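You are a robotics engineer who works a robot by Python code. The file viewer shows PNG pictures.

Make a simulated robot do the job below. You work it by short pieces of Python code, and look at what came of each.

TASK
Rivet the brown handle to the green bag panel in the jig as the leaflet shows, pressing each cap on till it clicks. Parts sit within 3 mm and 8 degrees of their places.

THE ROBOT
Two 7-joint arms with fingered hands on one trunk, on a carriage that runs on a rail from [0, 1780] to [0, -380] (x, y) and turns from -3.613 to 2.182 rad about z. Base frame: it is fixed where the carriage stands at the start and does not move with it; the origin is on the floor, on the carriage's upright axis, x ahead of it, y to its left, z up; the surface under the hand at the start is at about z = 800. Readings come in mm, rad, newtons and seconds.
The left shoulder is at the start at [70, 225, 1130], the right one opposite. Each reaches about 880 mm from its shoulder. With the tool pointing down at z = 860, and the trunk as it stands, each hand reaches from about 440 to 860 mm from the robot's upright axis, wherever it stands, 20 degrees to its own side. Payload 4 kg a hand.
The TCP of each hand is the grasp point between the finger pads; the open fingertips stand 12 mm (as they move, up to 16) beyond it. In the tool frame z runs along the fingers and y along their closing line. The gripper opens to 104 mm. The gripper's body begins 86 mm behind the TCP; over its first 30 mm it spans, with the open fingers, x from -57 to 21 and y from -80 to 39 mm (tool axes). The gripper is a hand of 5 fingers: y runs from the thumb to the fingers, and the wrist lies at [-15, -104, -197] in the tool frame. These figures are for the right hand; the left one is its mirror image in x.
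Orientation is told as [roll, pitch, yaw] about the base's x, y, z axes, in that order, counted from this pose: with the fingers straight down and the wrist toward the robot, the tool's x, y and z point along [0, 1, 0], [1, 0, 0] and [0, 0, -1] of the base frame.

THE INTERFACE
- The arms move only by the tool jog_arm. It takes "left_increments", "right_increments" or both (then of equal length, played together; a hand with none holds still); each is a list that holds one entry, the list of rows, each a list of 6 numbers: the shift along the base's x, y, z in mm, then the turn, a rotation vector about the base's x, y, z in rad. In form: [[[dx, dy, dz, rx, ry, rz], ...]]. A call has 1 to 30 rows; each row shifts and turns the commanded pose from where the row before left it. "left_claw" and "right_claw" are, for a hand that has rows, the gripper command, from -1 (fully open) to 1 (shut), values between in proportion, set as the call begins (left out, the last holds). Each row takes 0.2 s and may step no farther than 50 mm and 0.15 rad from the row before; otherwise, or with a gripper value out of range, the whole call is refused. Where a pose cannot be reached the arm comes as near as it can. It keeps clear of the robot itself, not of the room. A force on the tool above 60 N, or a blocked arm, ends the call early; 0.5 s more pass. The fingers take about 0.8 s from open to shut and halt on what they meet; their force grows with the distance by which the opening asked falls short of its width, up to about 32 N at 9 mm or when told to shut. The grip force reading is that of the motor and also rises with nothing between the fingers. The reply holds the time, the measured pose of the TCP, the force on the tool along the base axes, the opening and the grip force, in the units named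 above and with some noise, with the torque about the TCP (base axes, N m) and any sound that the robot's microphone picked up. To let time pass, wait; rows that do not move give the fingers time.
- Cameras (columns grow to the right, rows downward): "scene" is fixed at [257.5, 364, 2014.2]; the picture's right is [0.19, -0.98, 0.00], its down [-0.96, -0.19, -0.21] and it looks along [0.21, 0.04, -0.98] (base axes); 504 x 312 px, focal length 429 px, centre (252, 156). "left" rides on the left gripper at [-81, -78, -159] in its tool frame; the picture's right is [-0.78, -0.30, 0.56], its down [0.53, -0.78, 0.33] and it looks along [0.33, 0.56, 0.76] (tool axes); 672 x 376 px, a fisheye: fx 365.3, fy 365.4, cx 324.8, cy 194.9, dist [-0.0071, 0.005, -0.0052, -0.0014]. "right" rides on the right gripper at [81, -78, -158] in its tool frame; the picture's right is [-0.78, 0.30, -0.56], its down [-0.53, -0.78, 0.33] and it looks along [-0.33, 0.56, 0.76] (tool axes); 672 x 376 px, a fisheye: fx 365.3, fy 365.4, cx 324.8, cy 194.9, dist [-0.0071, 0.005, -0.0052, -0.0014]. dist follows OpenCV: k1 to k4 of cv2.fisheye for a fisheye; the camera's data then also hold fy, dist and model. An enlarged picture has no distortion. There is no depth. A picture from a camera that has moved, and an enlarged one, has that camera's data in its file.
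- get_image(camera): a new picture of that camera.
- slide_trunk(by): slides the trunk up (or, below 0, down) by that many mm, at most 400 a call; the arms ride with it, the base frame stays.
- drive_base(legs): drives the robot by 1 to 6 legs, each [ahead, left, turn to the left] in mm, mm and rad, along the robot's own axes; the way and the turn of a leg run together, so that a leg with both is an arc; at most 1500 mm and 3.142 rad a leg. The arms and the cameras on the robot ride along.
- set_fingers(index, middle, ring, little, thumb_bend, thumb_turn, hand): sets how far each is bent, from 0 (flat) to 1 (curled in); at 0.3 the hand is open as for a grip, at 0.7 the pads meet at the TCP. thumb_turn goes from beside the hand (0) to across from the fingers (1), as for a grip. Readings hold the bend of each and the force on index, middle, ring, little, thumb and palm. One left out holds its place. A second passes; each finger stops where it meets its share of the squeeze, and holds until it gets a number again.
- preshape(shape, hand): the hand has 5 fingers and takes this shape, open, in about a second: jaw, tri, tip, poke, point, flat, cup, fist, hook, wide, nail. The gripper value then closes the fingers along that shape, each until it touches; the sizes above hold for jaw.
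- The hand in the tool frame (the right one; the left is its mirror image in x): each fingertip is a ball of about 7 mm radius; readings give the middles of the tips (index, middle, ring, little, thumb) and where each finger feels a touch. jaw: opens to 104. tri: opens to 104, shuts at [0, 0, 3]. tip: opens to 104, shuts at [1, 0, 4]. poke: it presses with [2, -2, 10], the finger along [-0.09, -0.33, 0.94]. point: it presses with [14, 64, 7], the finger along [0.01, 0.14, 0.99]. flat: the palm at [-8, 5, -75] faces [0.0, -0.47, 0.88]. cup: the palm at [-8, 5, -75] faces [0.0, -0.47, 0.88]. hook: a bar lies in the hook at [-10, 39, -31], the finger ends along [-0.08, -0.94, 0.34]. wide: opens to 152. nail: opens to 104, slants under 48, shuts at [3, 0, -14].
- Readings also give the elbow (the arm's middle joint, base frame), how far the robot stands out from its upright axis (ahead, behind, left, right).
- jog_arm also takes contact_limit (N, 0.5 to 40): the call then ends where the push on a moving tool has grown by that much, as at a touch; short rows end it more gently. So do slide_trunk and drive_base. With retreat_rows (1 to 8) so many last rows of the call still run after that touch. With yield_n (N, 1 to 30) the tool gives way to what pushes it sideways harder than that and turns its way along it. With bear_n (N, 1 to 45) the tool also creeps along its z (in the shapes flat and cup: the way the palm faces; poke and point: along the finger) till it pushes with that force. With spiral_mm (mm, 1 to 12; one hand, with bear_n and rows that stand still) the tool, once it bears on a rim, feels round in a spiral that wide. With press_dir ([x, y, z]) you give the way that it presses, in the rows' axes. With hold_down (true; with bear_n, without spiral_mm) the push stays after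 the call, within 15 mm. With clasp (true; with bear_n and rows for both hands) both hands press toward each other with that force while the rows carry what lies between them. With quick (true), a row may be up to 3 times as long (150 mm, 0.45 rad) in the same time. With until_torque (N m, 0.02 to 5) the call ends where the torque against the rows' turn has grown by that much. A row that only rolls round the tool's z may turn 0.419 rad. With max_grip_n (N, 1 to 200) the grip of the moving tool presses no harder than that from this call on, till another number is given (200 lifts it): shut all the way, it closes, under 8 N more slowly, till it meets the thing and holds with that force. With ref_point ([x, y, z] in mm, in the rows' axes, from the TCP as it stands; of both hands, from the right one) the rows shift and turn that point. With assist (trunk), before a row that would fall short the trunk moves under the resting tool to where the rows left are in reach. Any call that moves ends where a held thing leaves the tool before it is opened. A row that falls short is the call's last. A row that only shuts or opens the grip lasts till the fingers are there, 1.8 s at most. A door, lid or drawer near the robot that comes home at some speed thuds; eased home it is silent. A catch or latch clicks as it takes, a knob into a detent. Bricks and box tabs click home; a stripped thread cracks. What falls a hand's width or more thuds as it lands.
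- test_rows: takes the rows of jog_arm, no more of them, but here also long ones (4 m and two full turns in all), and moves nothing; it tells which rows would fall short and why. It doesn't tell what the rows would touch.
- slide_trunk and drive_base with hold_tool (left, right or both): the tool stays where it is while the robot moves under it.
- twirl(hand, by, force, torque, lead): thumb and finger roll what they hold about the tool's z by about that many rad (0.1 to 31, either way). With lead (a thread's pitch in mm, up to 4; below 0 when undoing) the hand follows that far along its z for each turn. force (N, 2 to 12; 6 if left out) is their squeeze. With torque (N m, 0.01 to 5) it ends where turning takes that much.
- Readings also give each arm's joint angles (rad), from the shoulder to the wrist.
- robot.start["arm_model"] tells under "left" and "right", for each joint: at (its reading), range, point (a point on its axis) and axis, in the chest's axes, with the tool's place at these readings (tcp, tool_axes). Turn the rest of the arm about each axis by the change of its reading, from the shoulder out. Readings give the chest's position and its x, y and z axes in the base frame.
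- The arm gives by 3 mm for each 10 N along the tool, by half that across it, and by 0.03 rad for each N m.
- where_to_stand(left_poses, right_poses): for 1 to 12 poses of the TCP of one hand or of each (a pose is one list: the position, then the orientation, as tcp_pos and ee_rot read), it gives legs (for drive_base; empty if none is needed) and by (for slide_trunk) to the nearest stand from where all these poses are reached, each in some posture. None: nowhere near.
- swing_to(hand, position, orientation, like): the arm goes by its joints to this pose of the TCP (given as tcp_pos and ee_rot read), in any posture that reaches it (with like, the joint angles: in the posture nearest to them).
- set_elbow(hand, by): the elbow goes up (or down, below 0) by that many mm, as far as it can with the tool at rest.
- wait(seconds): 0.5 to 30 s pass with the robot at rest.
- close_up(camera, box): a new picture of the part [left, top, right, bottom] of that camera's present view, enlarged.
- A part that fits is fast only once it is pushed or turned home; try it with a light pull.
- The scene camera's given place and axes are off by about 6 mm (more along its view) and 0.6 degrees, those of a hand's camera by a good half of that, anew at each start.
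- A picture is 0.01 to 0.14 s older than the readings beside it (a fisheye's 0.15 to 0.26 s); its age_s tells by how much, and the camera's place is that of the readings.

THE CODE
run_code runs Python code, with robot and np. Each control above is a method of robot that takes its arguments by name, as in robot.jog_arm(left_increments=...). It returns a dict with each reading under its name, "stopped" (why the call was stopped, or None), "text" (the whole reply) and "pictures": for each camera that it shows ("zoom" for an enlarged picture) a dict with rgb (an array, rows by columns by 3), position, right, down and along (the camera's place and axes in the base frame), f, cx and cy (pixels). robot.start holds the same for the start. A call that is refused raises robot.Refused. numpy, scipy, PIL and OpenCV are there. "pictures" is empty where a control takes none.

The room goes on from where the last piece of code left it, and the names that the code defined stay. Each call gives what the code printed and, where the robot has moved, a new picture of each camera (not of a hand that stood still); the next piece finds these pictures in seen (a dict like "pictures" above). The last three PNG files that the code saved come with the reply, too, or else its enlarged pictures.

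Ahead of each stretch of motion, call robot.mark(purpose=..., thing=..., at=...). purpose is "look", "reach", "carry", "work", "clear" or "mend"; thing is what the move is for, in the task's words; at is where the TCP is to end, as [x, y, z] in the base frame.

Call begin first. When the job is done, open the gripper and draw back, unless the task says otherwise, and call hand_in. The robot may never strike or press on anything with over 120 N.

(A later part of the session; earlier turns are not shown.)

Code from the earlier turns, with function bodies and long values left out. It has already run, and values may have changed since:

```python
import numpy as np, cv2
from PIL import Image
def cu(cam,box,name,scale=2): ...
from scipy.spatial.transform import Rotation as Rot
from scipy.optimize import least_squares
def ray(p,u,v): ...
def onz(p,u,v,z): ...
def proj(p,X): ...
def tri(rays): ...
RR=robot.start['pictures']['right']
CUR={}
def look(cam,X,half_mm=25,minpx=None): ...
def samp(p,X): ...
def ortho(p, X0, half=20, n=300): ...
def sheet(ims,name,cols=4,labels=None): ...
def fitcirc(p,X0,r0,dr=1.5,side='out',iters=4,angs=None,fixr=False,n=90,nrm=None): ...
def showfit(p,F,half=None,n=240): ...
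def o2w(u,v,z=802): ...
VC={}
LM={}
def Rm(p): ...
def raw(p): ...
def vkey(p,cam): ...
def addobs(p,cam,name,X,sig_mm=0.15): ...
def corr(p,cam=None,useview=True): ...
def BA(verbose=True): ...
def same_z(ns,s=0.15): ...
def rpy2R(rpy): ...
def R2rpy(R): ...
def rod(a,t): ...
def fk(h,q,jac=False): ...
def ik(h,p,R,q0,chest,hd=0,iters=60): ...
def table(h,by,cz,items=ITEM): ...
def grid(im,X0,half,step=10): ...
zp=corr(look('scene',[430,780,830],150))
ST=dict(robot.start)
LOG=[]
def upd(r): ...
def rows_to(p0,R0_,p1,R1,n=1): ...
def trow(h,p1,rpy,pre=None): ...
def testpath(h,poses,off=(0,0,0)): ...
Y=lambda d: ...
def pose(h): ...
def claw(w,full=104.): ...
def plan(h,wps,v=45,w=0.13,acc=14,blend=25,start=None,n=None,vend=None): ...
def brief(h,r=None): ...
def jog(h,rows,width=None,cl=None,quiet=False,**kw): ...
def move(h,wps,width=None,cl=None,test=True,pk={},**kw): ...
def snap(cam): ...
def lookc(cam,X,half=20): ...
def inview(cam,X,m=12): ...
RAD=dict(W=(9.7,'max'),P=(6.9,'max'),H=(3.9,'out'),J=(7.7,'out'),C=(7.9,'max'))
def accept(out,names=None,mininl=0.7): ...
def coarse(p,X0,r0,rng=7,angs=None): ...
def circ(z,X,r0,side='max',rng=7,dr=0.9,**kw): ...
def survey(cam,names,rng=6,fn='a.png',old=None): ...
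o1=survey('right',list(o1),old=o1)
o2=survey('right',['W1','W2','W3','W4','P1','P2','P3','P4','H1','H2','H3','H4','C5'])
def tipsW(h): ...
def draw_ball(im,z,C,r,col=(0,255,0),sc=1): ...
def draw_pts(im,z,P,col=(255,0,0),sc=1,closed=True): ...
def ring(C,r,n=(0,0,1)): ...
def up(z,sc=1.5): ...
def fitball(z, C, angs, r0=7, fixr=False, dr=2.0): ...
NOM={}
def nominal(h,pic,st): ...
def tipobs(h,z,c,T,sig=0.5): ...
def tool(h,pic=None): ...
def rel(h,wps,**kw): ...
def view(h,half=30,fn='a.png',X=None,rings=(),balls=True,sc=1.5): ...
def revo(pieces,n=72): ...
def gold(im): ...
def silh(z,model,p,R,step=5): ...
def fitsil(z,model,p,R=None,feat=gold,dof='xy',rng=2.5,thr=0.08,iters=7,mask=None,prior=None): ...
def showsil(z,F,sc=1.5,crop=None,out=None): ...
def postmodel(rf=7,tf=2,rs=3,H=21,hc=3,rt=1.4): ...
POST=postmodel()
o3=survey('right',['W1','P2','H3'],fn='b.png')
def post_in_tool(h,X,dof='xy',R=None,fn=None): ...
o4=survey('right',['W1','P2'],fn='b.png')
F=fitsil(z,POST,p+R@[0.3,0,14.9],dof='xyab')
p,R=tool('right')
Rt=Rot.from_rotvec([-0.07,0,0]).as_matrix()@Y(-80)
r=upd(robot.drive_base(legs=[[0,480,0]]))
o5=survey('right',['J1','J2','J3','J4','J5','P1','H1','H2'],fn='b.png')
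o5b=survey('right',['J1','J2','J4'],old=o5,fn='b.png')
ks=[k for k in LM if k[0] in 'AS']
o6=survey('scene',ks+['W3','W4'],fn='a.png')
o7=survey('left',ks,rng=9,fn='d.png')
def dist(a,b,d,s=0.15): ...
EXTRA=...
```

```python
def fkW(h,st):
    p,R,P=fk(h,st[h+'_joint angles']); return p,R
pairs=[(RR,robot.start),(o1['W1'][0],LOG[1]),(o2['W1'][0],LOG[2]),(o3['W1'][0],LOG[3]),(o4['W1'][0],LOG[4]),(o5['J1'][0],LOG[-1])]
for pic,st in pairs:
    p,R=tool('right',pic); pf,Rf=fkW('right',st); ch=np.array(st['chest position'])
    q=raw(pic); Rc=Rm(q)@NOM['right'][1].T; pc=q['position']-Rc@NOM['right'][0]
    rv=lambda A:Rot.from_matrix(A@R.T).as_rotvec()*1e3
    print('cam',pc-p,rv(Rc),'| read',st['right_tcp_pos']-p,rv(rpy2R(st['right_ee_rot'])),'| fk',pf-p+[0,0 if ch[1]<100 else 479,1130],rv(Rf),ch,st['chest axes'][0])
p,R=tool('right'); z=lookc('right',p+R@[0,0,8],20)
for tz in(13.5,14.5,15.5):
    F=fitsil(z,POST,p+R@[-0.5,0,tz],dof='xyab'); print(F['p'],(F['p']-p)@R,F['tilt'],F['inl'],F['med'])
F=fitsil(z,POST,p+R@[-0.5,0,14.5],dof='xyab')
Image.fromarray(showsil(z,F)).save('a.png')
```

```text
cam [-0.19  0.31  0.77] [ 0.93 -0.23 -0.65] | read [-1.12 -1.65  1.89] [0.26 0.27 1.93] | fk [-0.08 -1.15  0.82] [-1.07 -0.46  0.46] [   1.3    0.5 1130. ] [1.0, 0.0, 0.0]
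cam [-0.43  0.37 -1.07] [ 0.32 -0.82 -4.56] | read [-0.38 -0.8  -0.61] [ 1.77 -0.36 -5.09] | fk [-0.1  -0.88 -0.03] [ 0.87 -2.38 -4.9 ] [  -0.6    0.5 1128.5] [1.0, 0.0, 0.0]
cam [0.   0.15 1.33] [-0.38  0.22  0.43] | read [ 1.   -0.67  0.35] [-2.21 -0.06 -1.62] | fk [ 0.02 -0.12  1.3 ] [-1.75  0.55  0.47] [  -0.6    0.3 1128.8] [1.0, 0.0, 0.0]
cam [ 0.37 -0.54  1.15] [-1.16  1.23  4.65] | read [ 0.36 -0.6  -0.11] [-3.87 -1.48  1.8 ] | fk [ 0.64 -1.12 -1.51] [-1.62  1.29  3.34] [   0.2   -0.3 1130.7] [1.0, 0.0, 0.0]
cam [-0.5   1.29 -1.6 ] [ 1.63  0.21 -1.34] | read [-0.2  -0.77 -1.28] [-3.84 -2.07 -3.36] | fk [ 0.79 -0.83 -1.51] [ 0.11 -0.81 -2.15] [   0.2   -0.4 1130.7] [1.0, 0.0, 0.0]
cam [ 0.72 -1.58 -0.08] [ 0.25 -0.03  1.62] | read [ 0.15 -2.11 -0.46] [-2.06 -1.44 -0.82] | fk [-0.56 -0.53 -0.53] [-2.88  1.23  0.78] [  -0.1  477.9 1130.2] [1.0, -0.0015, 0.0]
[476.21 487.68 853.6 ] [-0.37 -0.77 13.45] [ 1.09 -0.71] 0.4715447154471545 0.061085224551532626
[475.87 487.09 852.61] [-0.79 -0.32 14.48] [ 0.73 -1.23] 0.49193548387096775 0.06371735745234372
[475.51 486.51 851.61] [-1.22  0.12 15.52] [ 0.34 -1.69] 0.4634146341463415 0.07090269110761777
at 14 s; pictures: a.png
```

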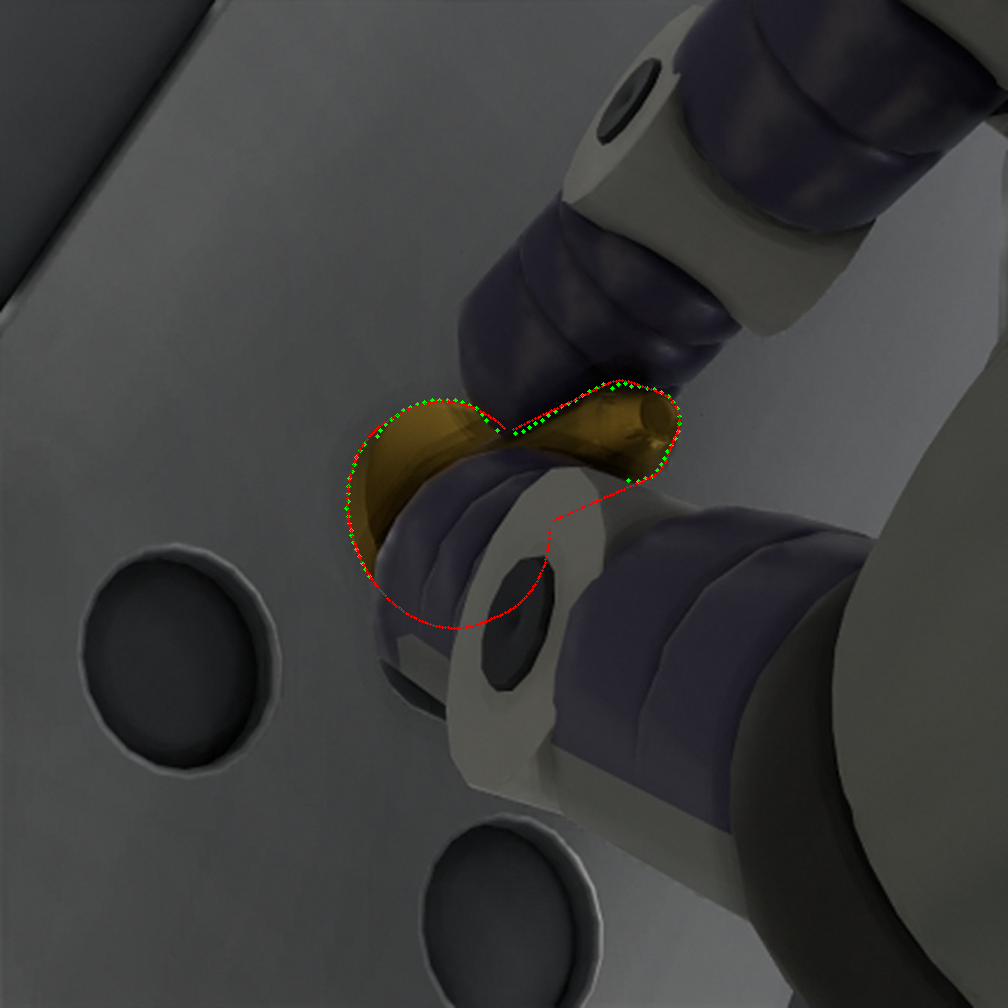

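```python
HELD=(F['p']-p)@R
d=LM['J1']+[0,0,5.5]-F['p']; print(d)
r=rel('right',[(p+d*[1,1,0.6],None),(p+d,None)],pk=dict(v=12,acc=5))
o8=survey('right',['J1','J2','J3','J4','J5','H1','H2'],fn='b.png')
z=view('right',half=28,fn='a.png',balls=False,rings=[(LM['J1'],7.6)])
```

```text
[  0.06   3.86 -26.15]
right t 16.4 p [476.6, 489.3, 840.8] rpy [-0.013, -0.069, -1.399] F [-0.9, 0.3, 0.0] w 1.6 g 6.2 ff [5.9, 0.1, 0.1, 0.1, 5.9, 0.0] idx [0.3 8.3 4.1] th [ 0.1 -8.4  3.1] stop None
   > right_touch: [[-0.7, 4.1, 4.2], -, -, -, [0.2, -1.4, 2.7]]
   > right joints allow a turn about the tool's z of: [3.491, -2.443]
  cam-tool [477.21 491.   840.33] [  -13.03   -68.79 -1396.65]
J1 [477.94 491.41 820.95] d [2.02 0.45] r 6.97 inl 0.74
J2 [448.73 485.03 820.98] d [ 4.99 -5.89] r 8.06 inl 0.39
J3 [458.98 431.71 820.95] d [-0.88  0.76] r 7.49 inl 0.38
J4 [477.35 371.63 820.92] d [1.38 0.62] r 7.69 inl 0.77
J5 [447.86 369.33 820.95] d [ 3.95 -1.66] r 7.71 inl 0.41
H2 [540.13 205.87 818.58] d [ 1.27 -0.24] r 3.96 inl 0.93
at 16 s; pictures: scene, right, b.png, a.png
```

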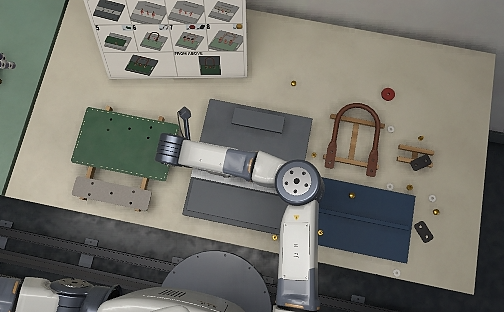

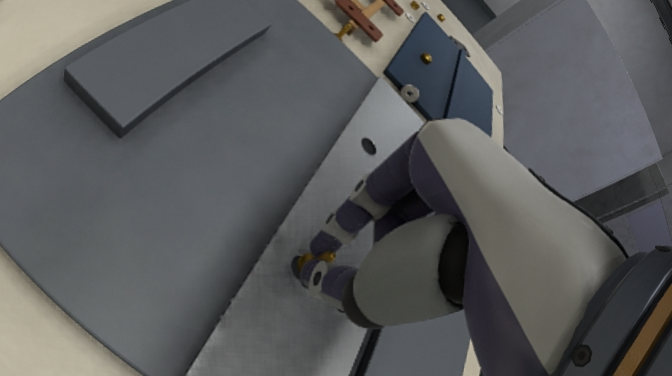

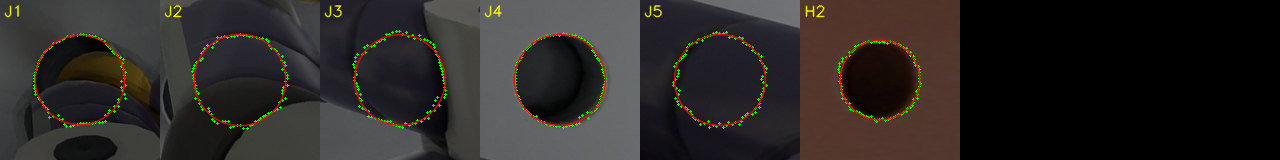

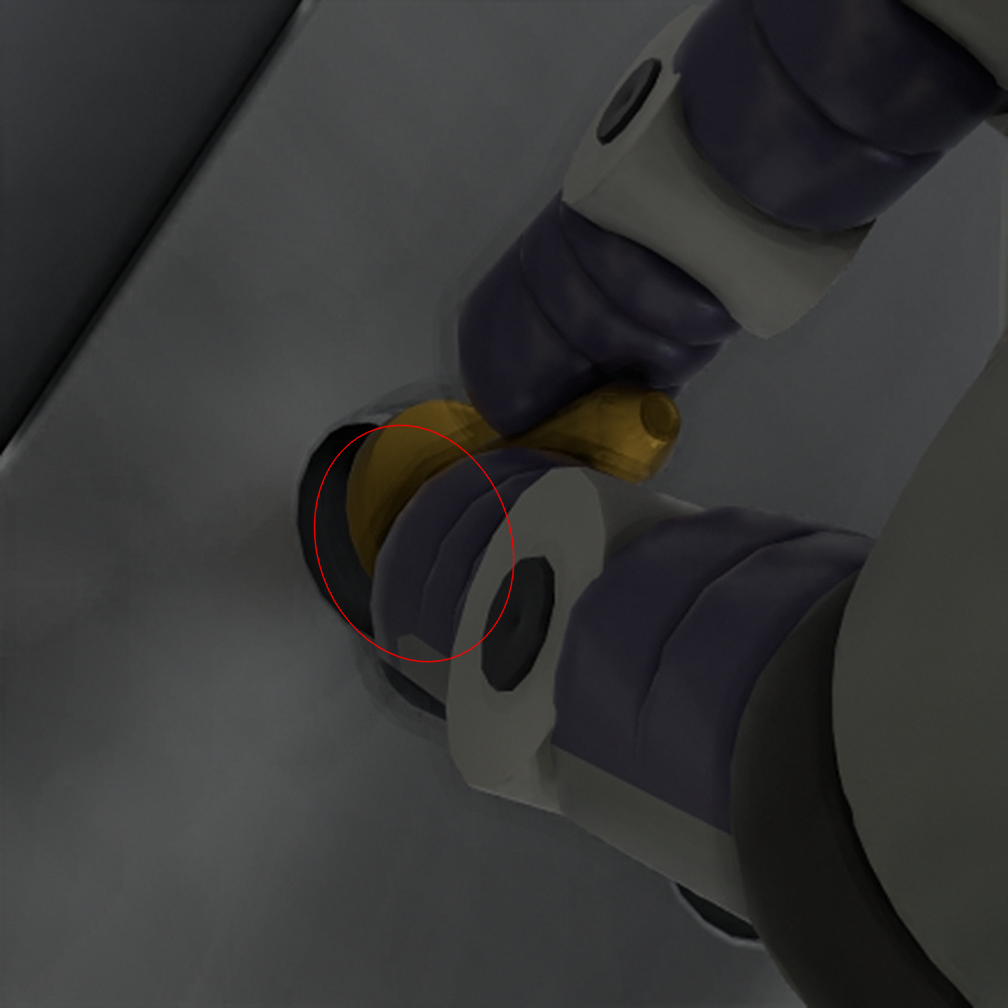

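```python
def vk(pic,h): 
    q=raw(pic); return (h,)+tuple(np.round(np.r_[q['position'],q['along'],q['right']],4))
def localize(h,obs,pred=None,predsig=0.6,verbose=True):
    """obs: list of (pic,X_measured_on_ray,X_true,sig). Sets the view correction of CUR[h]."""
    k=vkey(CUR[h],h); VC.pop(k,None); c0=corr(CUR[h]); p0,R0t=tool(h); cpos=np.array(raw(CUR[h])['position'])
    dirs=[]
    for z,Xm,Xt,sg in obs:
        v=Rm(z).T@(np.array(Xm)-z['position']); dirs.append(v/np.linalg.norm(v))
    Rc=Rm(c0); pr,Rr=pose(h); pf,Rf=fkW(h,ST); Rch=np.array(ST['chest axes']).T; Rf=Rch@Rf
    def st(x):
        dR=Rot.from_rotvec(x[3:]).as_matrix(); return cpos+x[:3]+dR@(p0-cpos),dR@R0t,c0['position']+x[:3],dR@Rc
    def f(x,full=False):
        p,R,cp,cR=st(x); r=[]
        for v,(z,Xm,Xt,sg) in zip(dirs,obs):
            r.append(np.cross(cR@v,np.array(Xt)-cp)/(1 if full else sg))
        if full: return [round(float(np.linalg.norm(a)),2) for a in r]
        r+=[(p-p0)/1.1,x[3:]/0.002,(p-pr-[0,0.8,0.2])/1.0,(Rot.from_matrix(R@Rr.T).as_rotvec())/0.003,Rot.from_matrix(R@Rf.T).as_rotvec()/0.002]
        if pred is not None: r.append((p-pred)/predsig)
        return np.concatenate(r)
    s=least_squares(f,np.zeros(6),x_scale=[1,1,1,.002,.002,.002]); VC[k]=s.x
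    p,R=tool(h); sd=np.sqrt(np.diag(np.linalg.inv(s.jac.T@s.jac)))
    if verbose: print('loc',p,R2rpy(R)*1000,'corr',s.x[:3],'sd',sd[:3],'res',f(s.x,True),'' if pred is None else 'vs pred %s'%(p-pred))
    return p,R
pred=p+d
z1=o8['J1'][0]; F1=fitcirc(z1,LM['J1']+[1.3,0.5,0],7.55,dr=1.0,side='max',angs=(-10,115),fixr=True); print(F1['c'],F1['inl'])
sheet([showfit(z1,F1,n=400)],'a.png',1)
p,R=localize('right',[(z1,F1['c'],LM['J1'],0.15)]+[(o8[k][0],o8[k][1]['c'],LM[k],0.2) for k in('J4','H2')],pred)
print('flange',p+R@HELD,'J1',LM['J1'])
```

```text
[477.42 490.98 820.95] 0.9666666666666667
loc [476.06 491.31 840.93] [  -13.14   -67.49 -1397.01] corr [-1.06  0.09  0.71] sd [0.3  0.23 0.37] res [0.11, 0.21, 0.18] vs pred [-0.74 -0.46  0.02]
flange [475.21 490.49 826.47] J1 [475.92 490.96 820.95]
at 16 s; pictures: a.png
```

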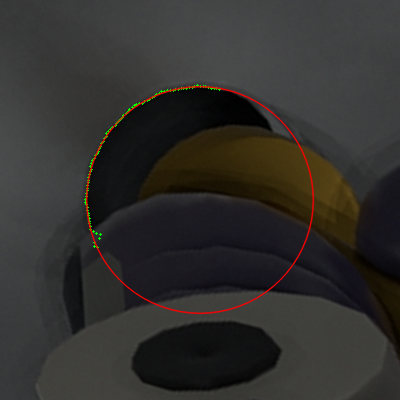

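```python
p_before=p.copy()
r=jog('right',[[0.7,0.47,-1.5,0,0,0],[0,0,-1.5,0,0,0],[0,0,-1.5,0,0,0],[0,0,-1,0,0,0],[0,0,-1,0,0,0],[0,0,-0.8,0,0,0]],contact_limit=2); snap('right')
z=view('right',half=20,fn='a.png',balls=False)
o9=survey('right',['J4','H2'],fn='b.png')
p,R=localize('right',[(o9[k][0],o9[k][1]['c'],LM[k],0.2) for k in o9])
print('flange',p+R@HELD,'J1',LM['J1'])
```

```text
right t 18.2 p [476.4, 491.3, 835.6] rpy [-0.013, -0.069, -1.399] F [0.2, -0.7, 0.5] w 0.2 g 5.7 ff [5.6, 0.0, 0.0, 0.1, 5.8, 0.0] idx [1.9 7.9 4.5] th [ 0.1 -8.4  3.1] stop stopped in row 6 (right hand): the force on the tool changed by as much as was asked; the commanded pose now lies on the row's line, as far along as the tool got
   > right_touch: [[1.2, 3.4, 3.9], -, -, -, [0.4, -3.4, 4.0]]
   > right joints allow a turn about the tool's z of: [3.491, -2.443]
   > stopped in row 6 (right hand): the force on the tool changed by as much as was asked; the commanded pose now lies on the row's line, as far along as the tool got
J4 [474.93 370.95 820.92] d [-1.03 -0.07] r 7.71 inl 0.76
H2 [537.59 204.21 818.58] d [-1.26 -1.91] r 3.95 inl 0.81
loc [477.23 491.32 834.85] [  -13.85   -67.54 -1397.63] corr [ 0.68 -0.12 -0.23] sd [0.41 0.51 0.47] res [0.21, 0.24] 
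flange [476.37 490.5  820.39] J1 [475.92 490.96 820.95]
at 18 s; pictures: scene, right, a.png, b.png
```

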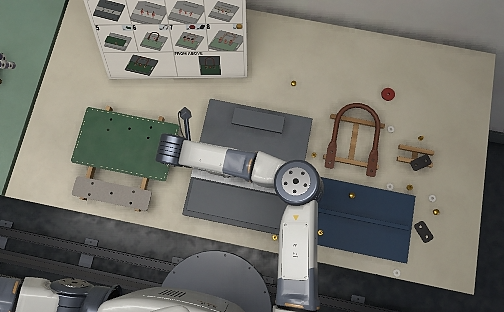

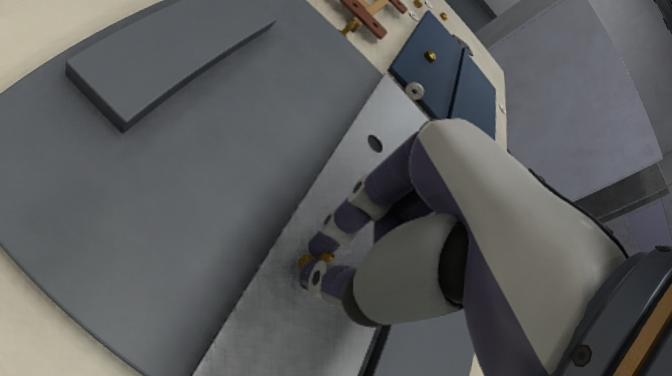

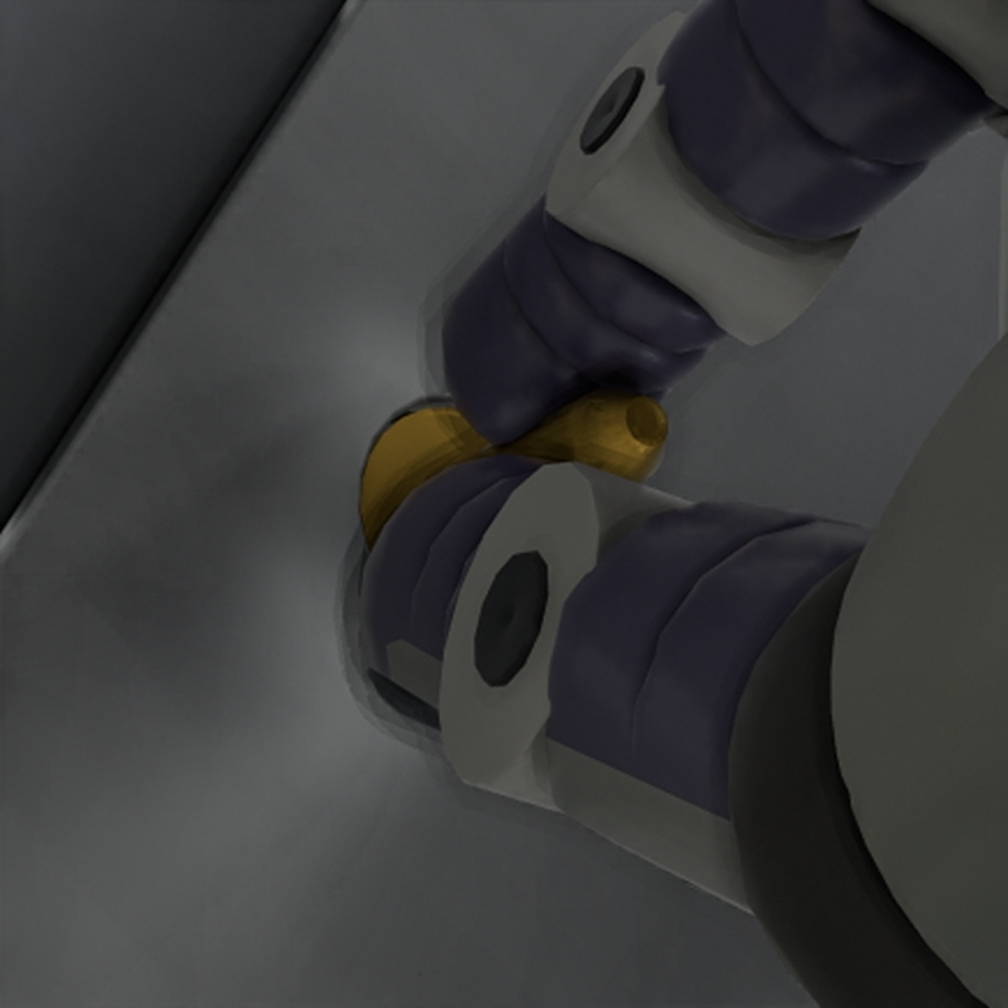

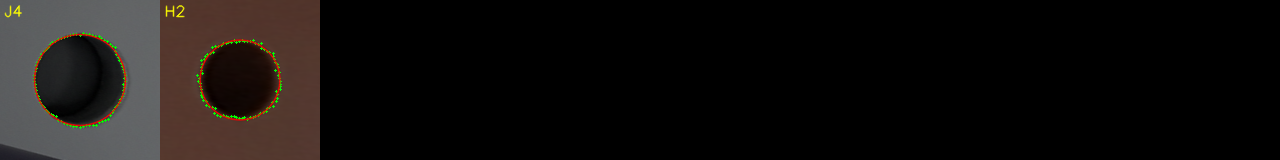

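```python
LM['Q1']=LM['J1'].copy()
def release(h,wps,width,still=1,rise=(2,6,12),pk={},**kw):
    p,R=tool(h); rows=[[0]*6]*still+[[0,0,d,0,0,0] for d in rise]
    pk=dict(pk); pk['start']=(p+[0,0,sum(rise)],R)
    more=plan(h,wps,**pk)
    rows=rows+more; assert len(rows)<=30,len(rows)
    t=robot.test_rows(**{h+'_increments':[rows]})['text']
    if not t.startswith('every row'): print(t); raise RuntimeError('reach')
    r=jog(h,rows,width=width,**kw); snap(h); p,R=tool(h); print('  cam-tool',p,R2rpy(R)*1000); return r
PINCH=np.array([0.0,0.8,3.6])
def tcp_for(X,R,T): return np.array(X)-R@np.array(T)
robot.mark(purpose='reach',thing='rivet post',at=[556,252,819])
Rg=Y(-15); g=tcp_for(LM['P1']+[0,0,11.5],Rg,PINCH)
p,R=tool('right')
r=release('right',[(p+[0,0,48],None),(g+[0,0,62],Rg),(g+[0,0,26],Rg)],18)
z=view('right',half=35,fn='a.png',balls=False)
o=survey('right',['J1','J2','J3','J4','J5','H1','H2','H3','H4','W1'],fn='b.png')
```

```text
right t 23.5 p [554.0, 254.0, 845.1] rpy [-0.002, -0.004, -0.261] F [-0.2, 1.0, 0.1] w 16.8 g 0.1 ff [0.1, 0.0, 0.0, 0.1, 0.0, 0.1] idx [ 0.8 16.7  4.3] th [  0.2 -16.1   2.9] stop None
   > right joints allow a turn about the tool's z of: [5.061, -0.873]
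  cam-tool [553.37 254.65 845.38] [   2.01   -3.04 -258.72]
H1 [575.42 206.76 818.54] d [4.55 0.68] r 4.84 inl 0.62
H2 [538.46 210.94 818.58] d [-0.4   4.83] r 5.77 inl 0.88
H3 [567.09  91.89 818.57] d [-3.69  5.78] r 5.82 inl 0.86
H4 [539.29  89.36 818.53] d [0.46 3.24] r 5.81 inl 0.9
W1 [682.81  38.95 803.63] d [ 5.12 -5.34] r 9.86 inl 0.4
at 24 s; pictures: scene, right, a.png, b.png
```

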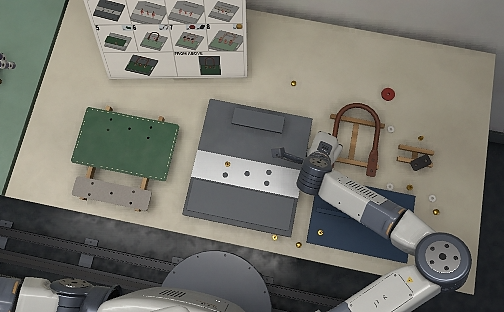

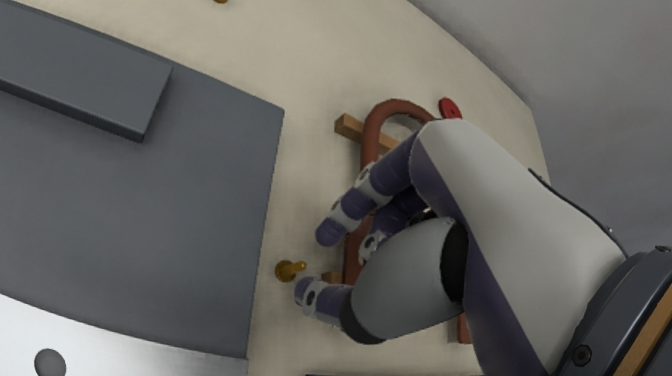

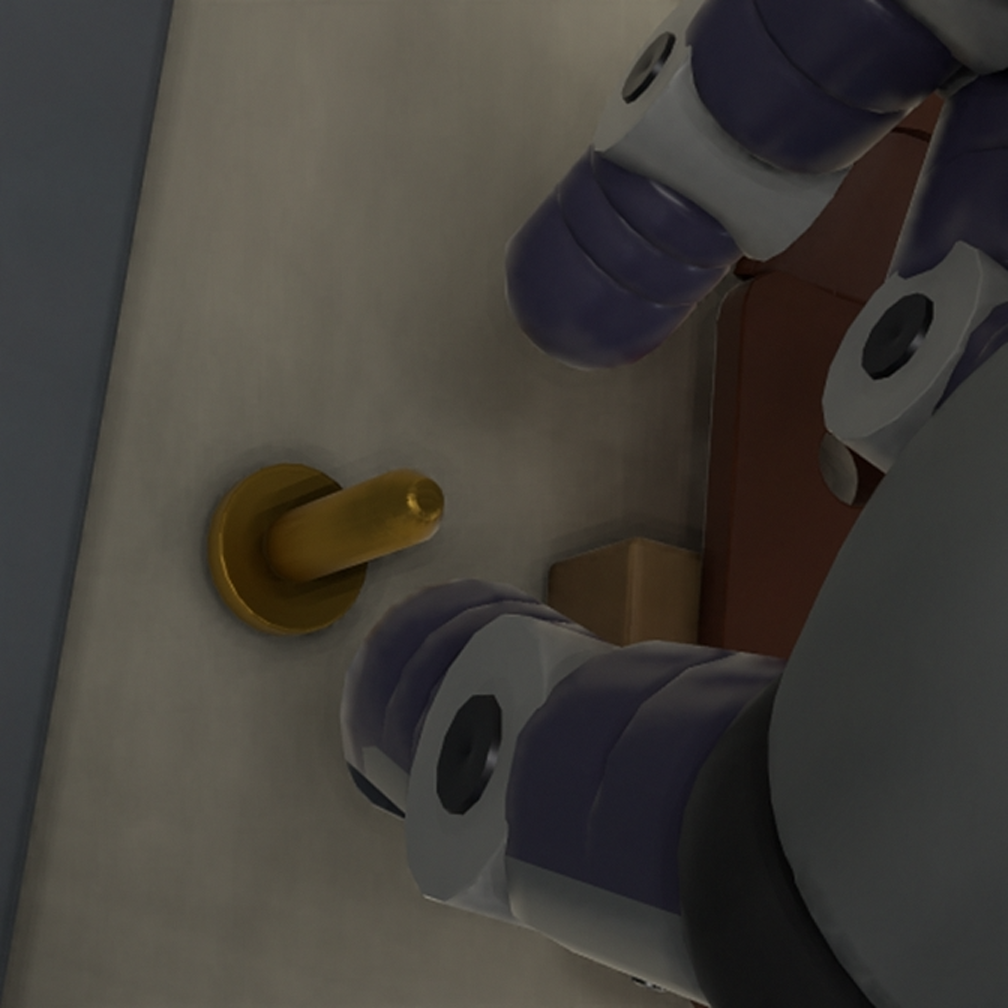

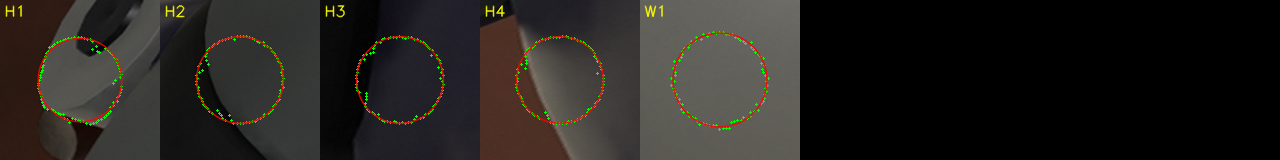

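```python
HANDPOLY={'right':np.array([(288,285),(300,275),(330,280),(312,232),(345,188),(380,148),(420,116),(470,118),(640,248),(672,250),(672,376),(528,376),(470,322),(385,348),(338,334),(292,312)],np.float32)}
HANDPOLY['left']=np.c_[649.6-HANDPOLY['right'][:,0],HANDPOLY['right'][:,1]].astype(np.float32)
def inview(cam,X,m=8,hand=True):
    pc=corr(CUR[cam]); H,W=pc['rgb'].shape[:2]
    if (np.array(X)-pc['position'])@pc['along']<20: return False
    u,v=proj(pc,X)
    if hand and cam in HANDPOLY and cv2.pointPolygonTest(HANDPOLY[cam],(float(u),float(v)),True)>-4: return False
    return m<u<W-m and m<v<H-m
snap('scene')
RAD['J']=(7.7,'max')
os_=survey('scene',['J2','J3','J4','J5'],fn='a.png'); accept(os_,list(os_))
RAD['J']=(7.55,'max')
o=survey('right',['J4'],fn='b.png'); accept(o,list(o))
z,F,T=post_in_tool('right',LM['P1'],fn='c.png'); addobs(z,'right','P1',F['p'],0.1)
_=BA(['P1','J1','J2','J3','J4','J5'])
p,R=tool('right'); print(p,R2rpy(R)*1000)
```

```text
J2 [443.98 490.97 820.98] d [0.23 0.05] r 7.81 inl 1.0
J3 [459.97 430.98 820.95] d [0.11 0.03] r 7.81 inl 1.0
J4 [475.96 371.01 820.92] d [-0.   -0.01] r 7.8 inl 1.0
J5 [443.96 371.   820.95] d [0.05 0.01] r 7.81 inl 0.99
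J4 [474.59 372.69 820.92] d [-1.37  1.68] r 7.89 inl 1.0
post [554.43 254.31 804.1 ] in tool [-0.14  0.99 41.28] tilt [0. 0.] inl 0.81 med 0.09
cost 27.0 n 88 rms 0.04 worst [('right', 'P3', np.float64(0.21)), ('right', 'P3', np.float64(0.2)), ('right', 'J4', np.float64(0.19)), ('right', 'P2', np.float64(0.16))]
scene [-0.1   0.18 -6.01] [  4.03 -10.37  -5.65] sd [1.89 2.97 1.37] [2.46 1.4  1.84]
left [-3.53 -1.48 -1.29] [ 5.59  1.05 -1.38] sd [1.54 1.3  1.42] [2.37 2.33 2.07]
right [-1.7   2.52  7.05] [ 1.   -0.19 -0.09] sd [0.49 0.52 1.23] [1.89 1.84 1.95]
J1 [475.41 490.91 820.64] +- [0.85 0.76 1.2 ] 2
J2 [443.29 490.87 820.69] +- [0.85 0.77 1.21] 3
J3 [459.37 430.91 820.64] +- [0.77 0.76 1.21] 2
J4 [475.43 370.96 820.6 ] +- [0.69 0.75 1.2 ] 4
J5 [443.4  370.93 820.64] +- [0.7  0.76 1.21] 3
P1 [555.35 252.46 803.45] +- [0.62 0.75 1.2 ] 4
[554.08 253.39 845.55] [   1.25   -3.77 -258.95]
at 24 s; pictures: a.png, b.png, c.png
```

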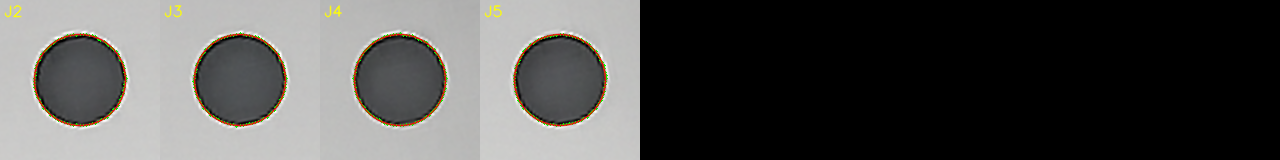

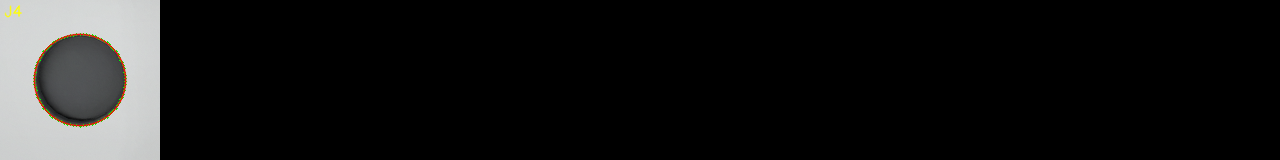

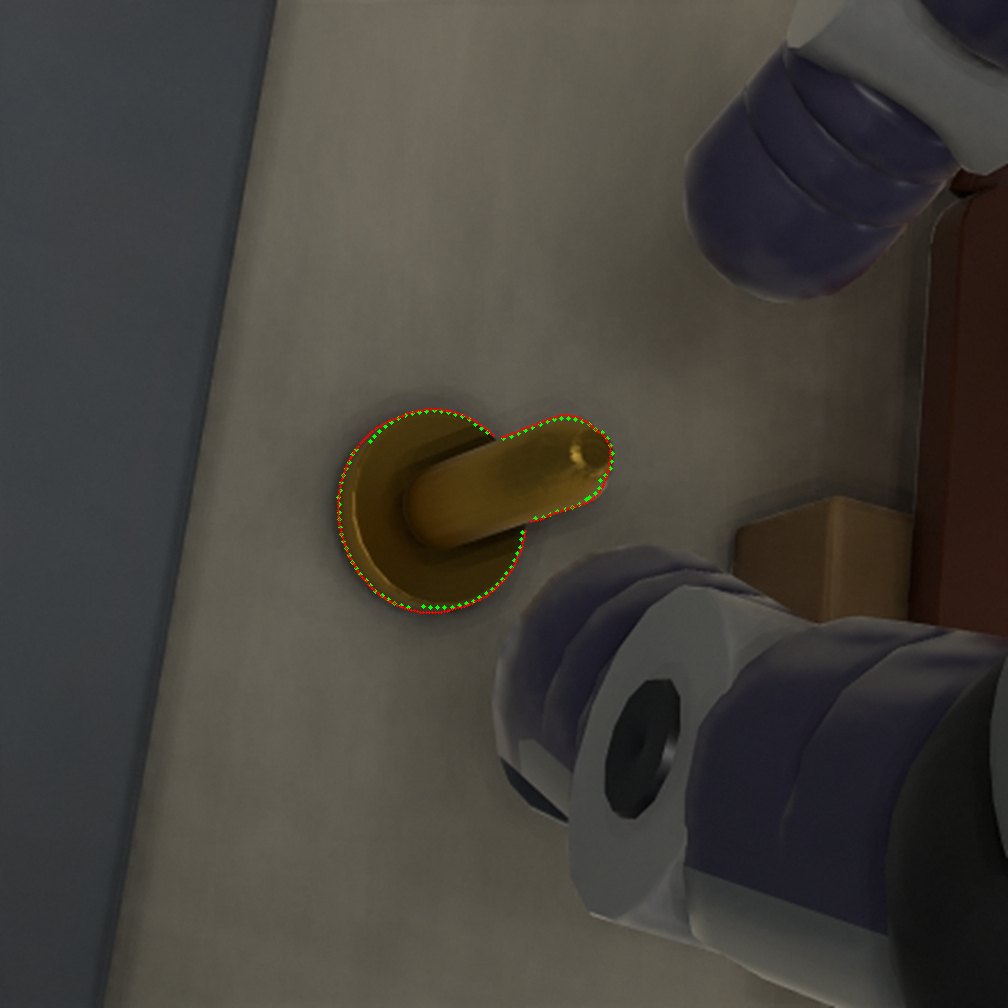

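```python
def descend_post(name,hz=11.5,width=None,lms=()):
    p,R=tool('right'); g=tcp_for(LM[name]+[0,0,hz],R,PINCH); d=g-p
    r=rel('right',[(p+d*[1,1,0.5],None),(g,None)],width=width,pk=dict(v=14,acc=5))
    return check_post(name,g,hz,lms)
def check_post(name,pred,hz=11.5,lms=()):
    z,F,T=post_in_tool('right',LM[name],fn='a.png')
    o=survey('right',lms,fn='b.png') if lms else {}
    p,R=localize('right',[(z,F['p'],LM[name],0.1)]+[(o[k][0],o[k][1]['c'],LM[k],0.2) for k in o if o[k][1]['inl']>0.7],pred)
    e=LM[name]+[0,0,hz]-(p+R@PINCH); print('pinch error',e,'in tool',e@R); return e
e=descend_post('P1',lms=['J4'])
```

```text
right t 24.9 p [555.9, 251.4, 818.1] rpy [-0.002, -0.004, -0.261] F [-0.1, -0.2, -0.1] w 16.8 g 0.1 ff [0.0, 0.0, 0.1, 0.1, 0.0, 0.1] idx [ 0.8 16.7  4.3] th [  0.2 -16.1   2.9] stop None
   > right joints allow a turn about the tool's z of: [5.061, -0.873]
  cam-tool [555.39 252.07 819.87] [   1.87   -5.38 -259.99]
post [554.43 251.   803.45] in tool [-1.31 -0.74 16.42] tilt [0. 0.] inl 0.73 med 0.06
loc [556.54 252.96 818.93] [   0.69   -4.8  -260.6 ] corr [ 1.35  1.09 -0.99] sd [0.29 0.33 0.42] res [0.08] vs pred [1.98 0.3  0.38]
pinch error [-1.99 -0.3  -0.39] in tool [-0.8  -1.84  0.38]
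at 25 s; pictures: scene, right, a.png
```

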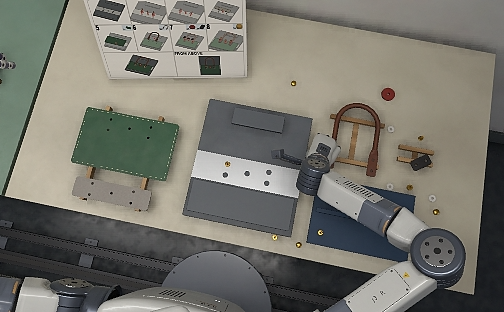

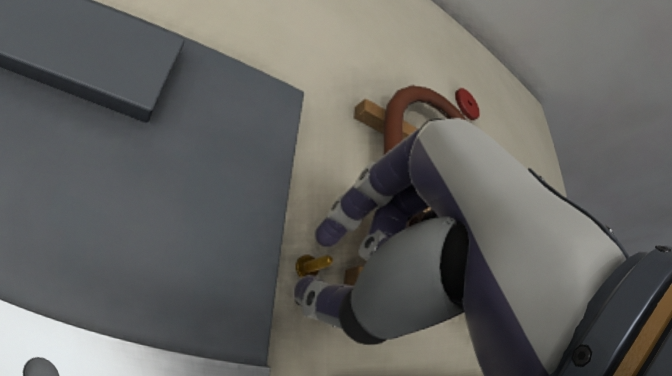

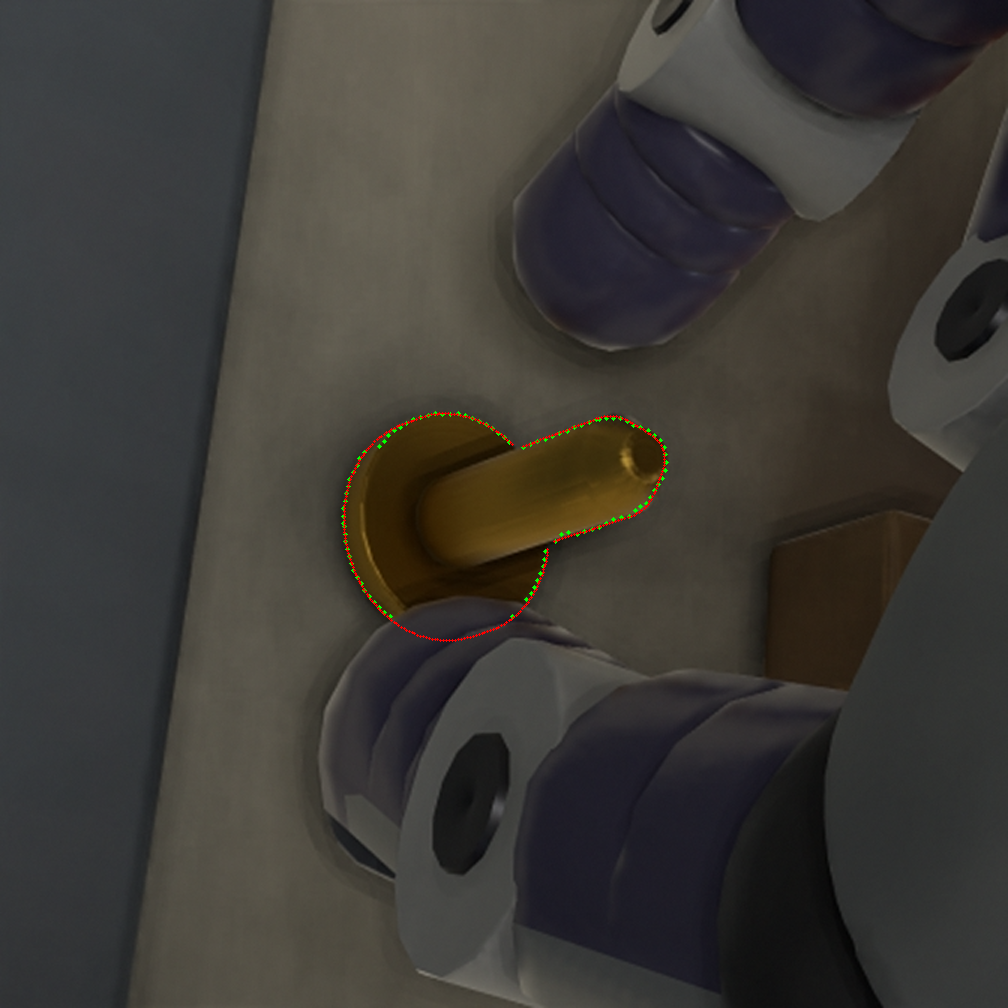

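```python
p,R=tool('right')
r=jog('right',[list(e)+[0,0,0]],width=12); snap('right')
e=check_post('P1',p+e)
```

```text
right t 25.6 p [555.0, 251.9, 819.5] rpy [0.0, -0.004, -0.261] F [-0.2, -1.3, 0.4] w 15.1 g 6.2 ff [0.1, 0.1, 0.0, 0.0, 0.2, 0.0] idx [0.4 9.2 3.2] th [  0.9 -10.5   1.6] stop None
   > right joints allow a turn about the tool's z of: [5.061, -0.873]
post [554.83 250.9  803.45] in tool [-0.34  0.19 15.35] tilt [0. 0.] inl 0.64 med 0.06
loc [555.15 252.8  818.78] [   1.4    -5.   -258.87] corr [0.73 1.63 0.  ] sd [0.29 0.33 0.42] res [0.03] vs pred [0.59 0.13 0.24]
pinch error [-0.59 -0.14 -0.24] in tool [-0.29 -0.54  0.23]
at 26 s; pictures: scene, a.png
```

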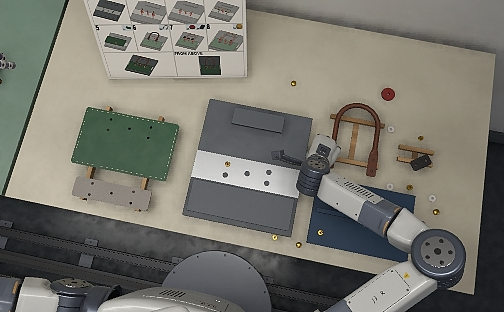

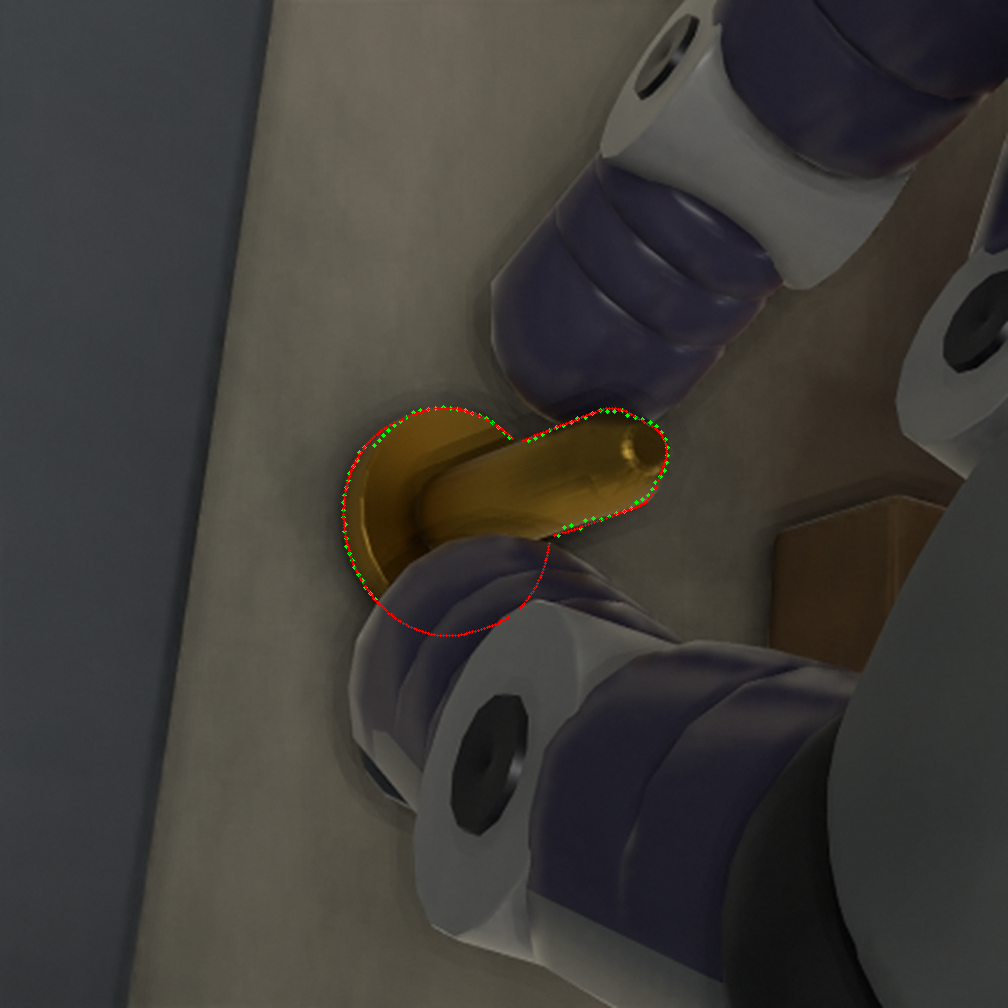

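```python
def close_post(name,e,fn='a.png'):
    p,R=tool('right')
    r=jog('right',[list(e)+[0,0,0],[0]*6,[0]*6],cl=1,max_grip_n=6); snap('right')
    tz=(p+e)[2]-LM[name][2]
    return held_post(tz,fn)
def held_post(tz,fn='a.png',T0=None):
    p,R=tool('right'); z=lookc('right',p+R@[0,0,8],20)
    T=np.array([0,0.5,tz]) if T0 is None else T0.copy()
    for i in range(2):
        F=fitsil(z,POST,p+R@T,dof='xyab'); T=(F['p']-p)@R
        c=(z['position']-p)@R; T=c+(T-c)*(tz-c[2])/(T[2]-c[2])
    Image.fromarray(showsil(z,F)).save(fn)
    ax=F['R'][:,2]@R; print('held',T,'tilt',F['tilt'],'axis in tool',ax*57.3,'inl',round(F['inl'],2))
    return T,ax
HELD,AX=close_post('P1',e*[0.7,0.7,1])
```

```text
right t 26.8 p [555.3, 252.0, 819.0] rpy [0.0, -0.004, -0.261] F [-0.7, 0.6, 2.1] w 7.2 g 6.0 ff [3.7, 0.1, 0.0, 0.0, 3.9, 0.0] idx [0.8 7.7 2.4] th [ 0.1 -8.8  2.6] stop None
   > left_mean force: [-0.05, 0.03, 0.04]
   > right_mean force: [0.13, 0.15, 0.74]
   > right_touch: [[-0.5, 3.7, 2.8], -, -, -, [0.9, -3.4, 1.5]]
   > right joints allow a turn about the tool's z of: [5.061, -0.873]
held [-0.19 -1.56 15.1 ] tilt [ 0.16 -0.02] axis in tool [  0.12   0.4  -57.3 ] inl 0.52
at 27 s; pictures: scene, right, a.png
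```

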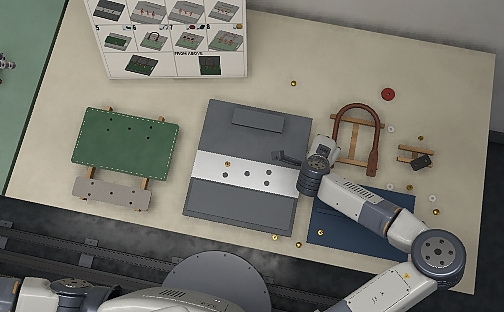

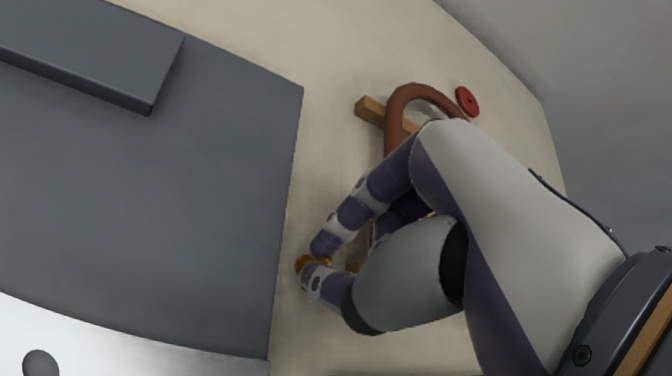

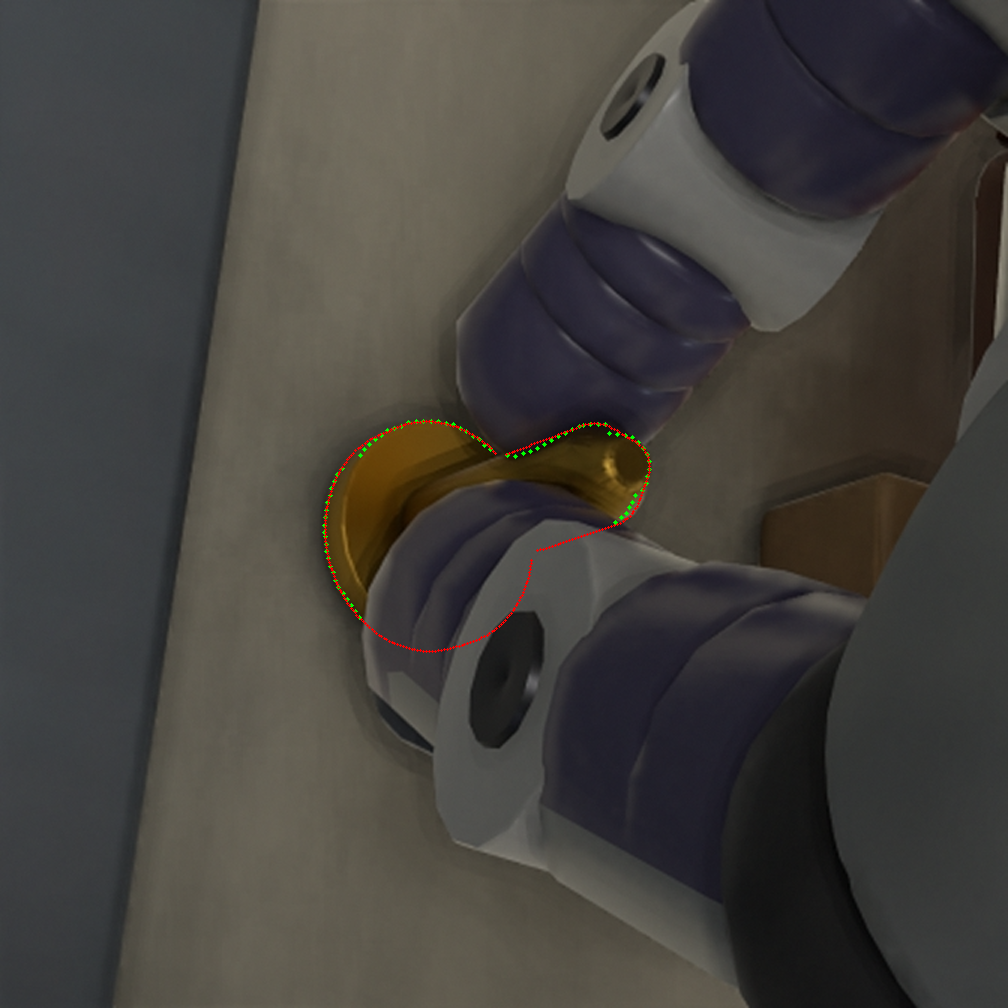

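```python
def upright(R,AX):
    a=R@AX; a/=np.linalg.norm(a); rv=np.cross(a,[0,0,1.]); return Rot.from_rotvec(rv).as_matrix()@R
def carry_post(J,Rg,zc=866,h=8.0):
    p,R=tool('right'); g=tcp_for(LM[J]+[0,0,h],Rg,HELD)
    robot.mark(purpose='carry',thing='rivet post',at=[float(x) for x in g-[0,0,h]])
    return rel('right',[(np.r_[p[:2],zc],None),(np.r_[g[:2],zc],Rg),(g,Rg)],pk=dict(v=40,acc=9,blend=22))
def aim_post(J,others):
    global HELD,AX
    HELD,AX=held_post(HELD[2],'a.png',HELD)
    p,R=tool('right'); z1=lookc('right',LM[J],20)
    c=z1['position']-LM[J]; a0=np.degrees(np.arctan2(c[1],c[0]))  # direction to the camera
    an=(a0-75,a0+35)
    X1=coarse(z1,LM[J],7.55,3.5,an); F1=fitcirc(z1,X1,7.55,dr=0.8,side='max',angs=an,fixr=True); print('arc',F1['c']-LM[J],F1['inl'])
    o=survey('right',others,fn='b.png')
    sheet([showfit(z1,F1,n=320)]+[showfit(*o[k],n=320) for k in o],'b.png',5)
    p,R=localize('right',[(z1,F1['c'],LM[J],0.12)]+[(o[k][0],o[k][1]['c'],LM[k],0.2) for k in o if o[k][1]['inl']>0.7])
    e=LM[J]-(p+R@HELD); print('to go',e); return e
r=carry_post('J4',upright(Y(-15),AX),zc=858)
e=aim_post('J4',['J2','J3','J5'])
```

```text
right t 29.3 p [478.7, 368.0, 842.0] rpy [-0.002, -0.004, -0.261] F [-0.5, 0.2, -0.3] w 8.2 g 5.9 ff [3.6, 0.0, 0.0, 0.1, 3.6, 0.0] idx [0.8 7.7 2.4] th [ 0.1 -8.8  2.6] stop None
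   > right_touch: [[-0.3, 3.0, 3.3], -, -, -, [1.1, -3.0, 2.3]]
   > right joints allow a turn about the tool's z of: [4.712, -1.222]
  cam-tool [476.43 368.45 843.16] [   1.4    -4.78 -259.47]
held [-0.41 -1.48 15.1 ] tilt [1.94 0.  ] axis in tool [  0.58   2.14 -57.26] inl 0.52
arc [-0.12 -0.89  0.  ] 0.9222222222222223
J2 [443.17 490.27 820.69] d [-0.13 -0.6 ] r 7.89 inl 1.0
J3 [459.25 430.18 820.64] d [-0.11 -0.73] r 7.89 inl 0.92
J5 [443.39 370.02 820.64] d [-0.02 -0.91] r 7.62 inl 0.74
loc [476.65 369.1  842.71] [   1.08   -4.6  -259.69] corr [ 0.28  0.7  -0.46] sd [0.25 0.26 0.31] res [0.05, 0.06, 0.01, 0.14] 
to go [ 0.25  1.89 -7.01]
at 29 s; pictures: scene, right, a.png, b.png
```

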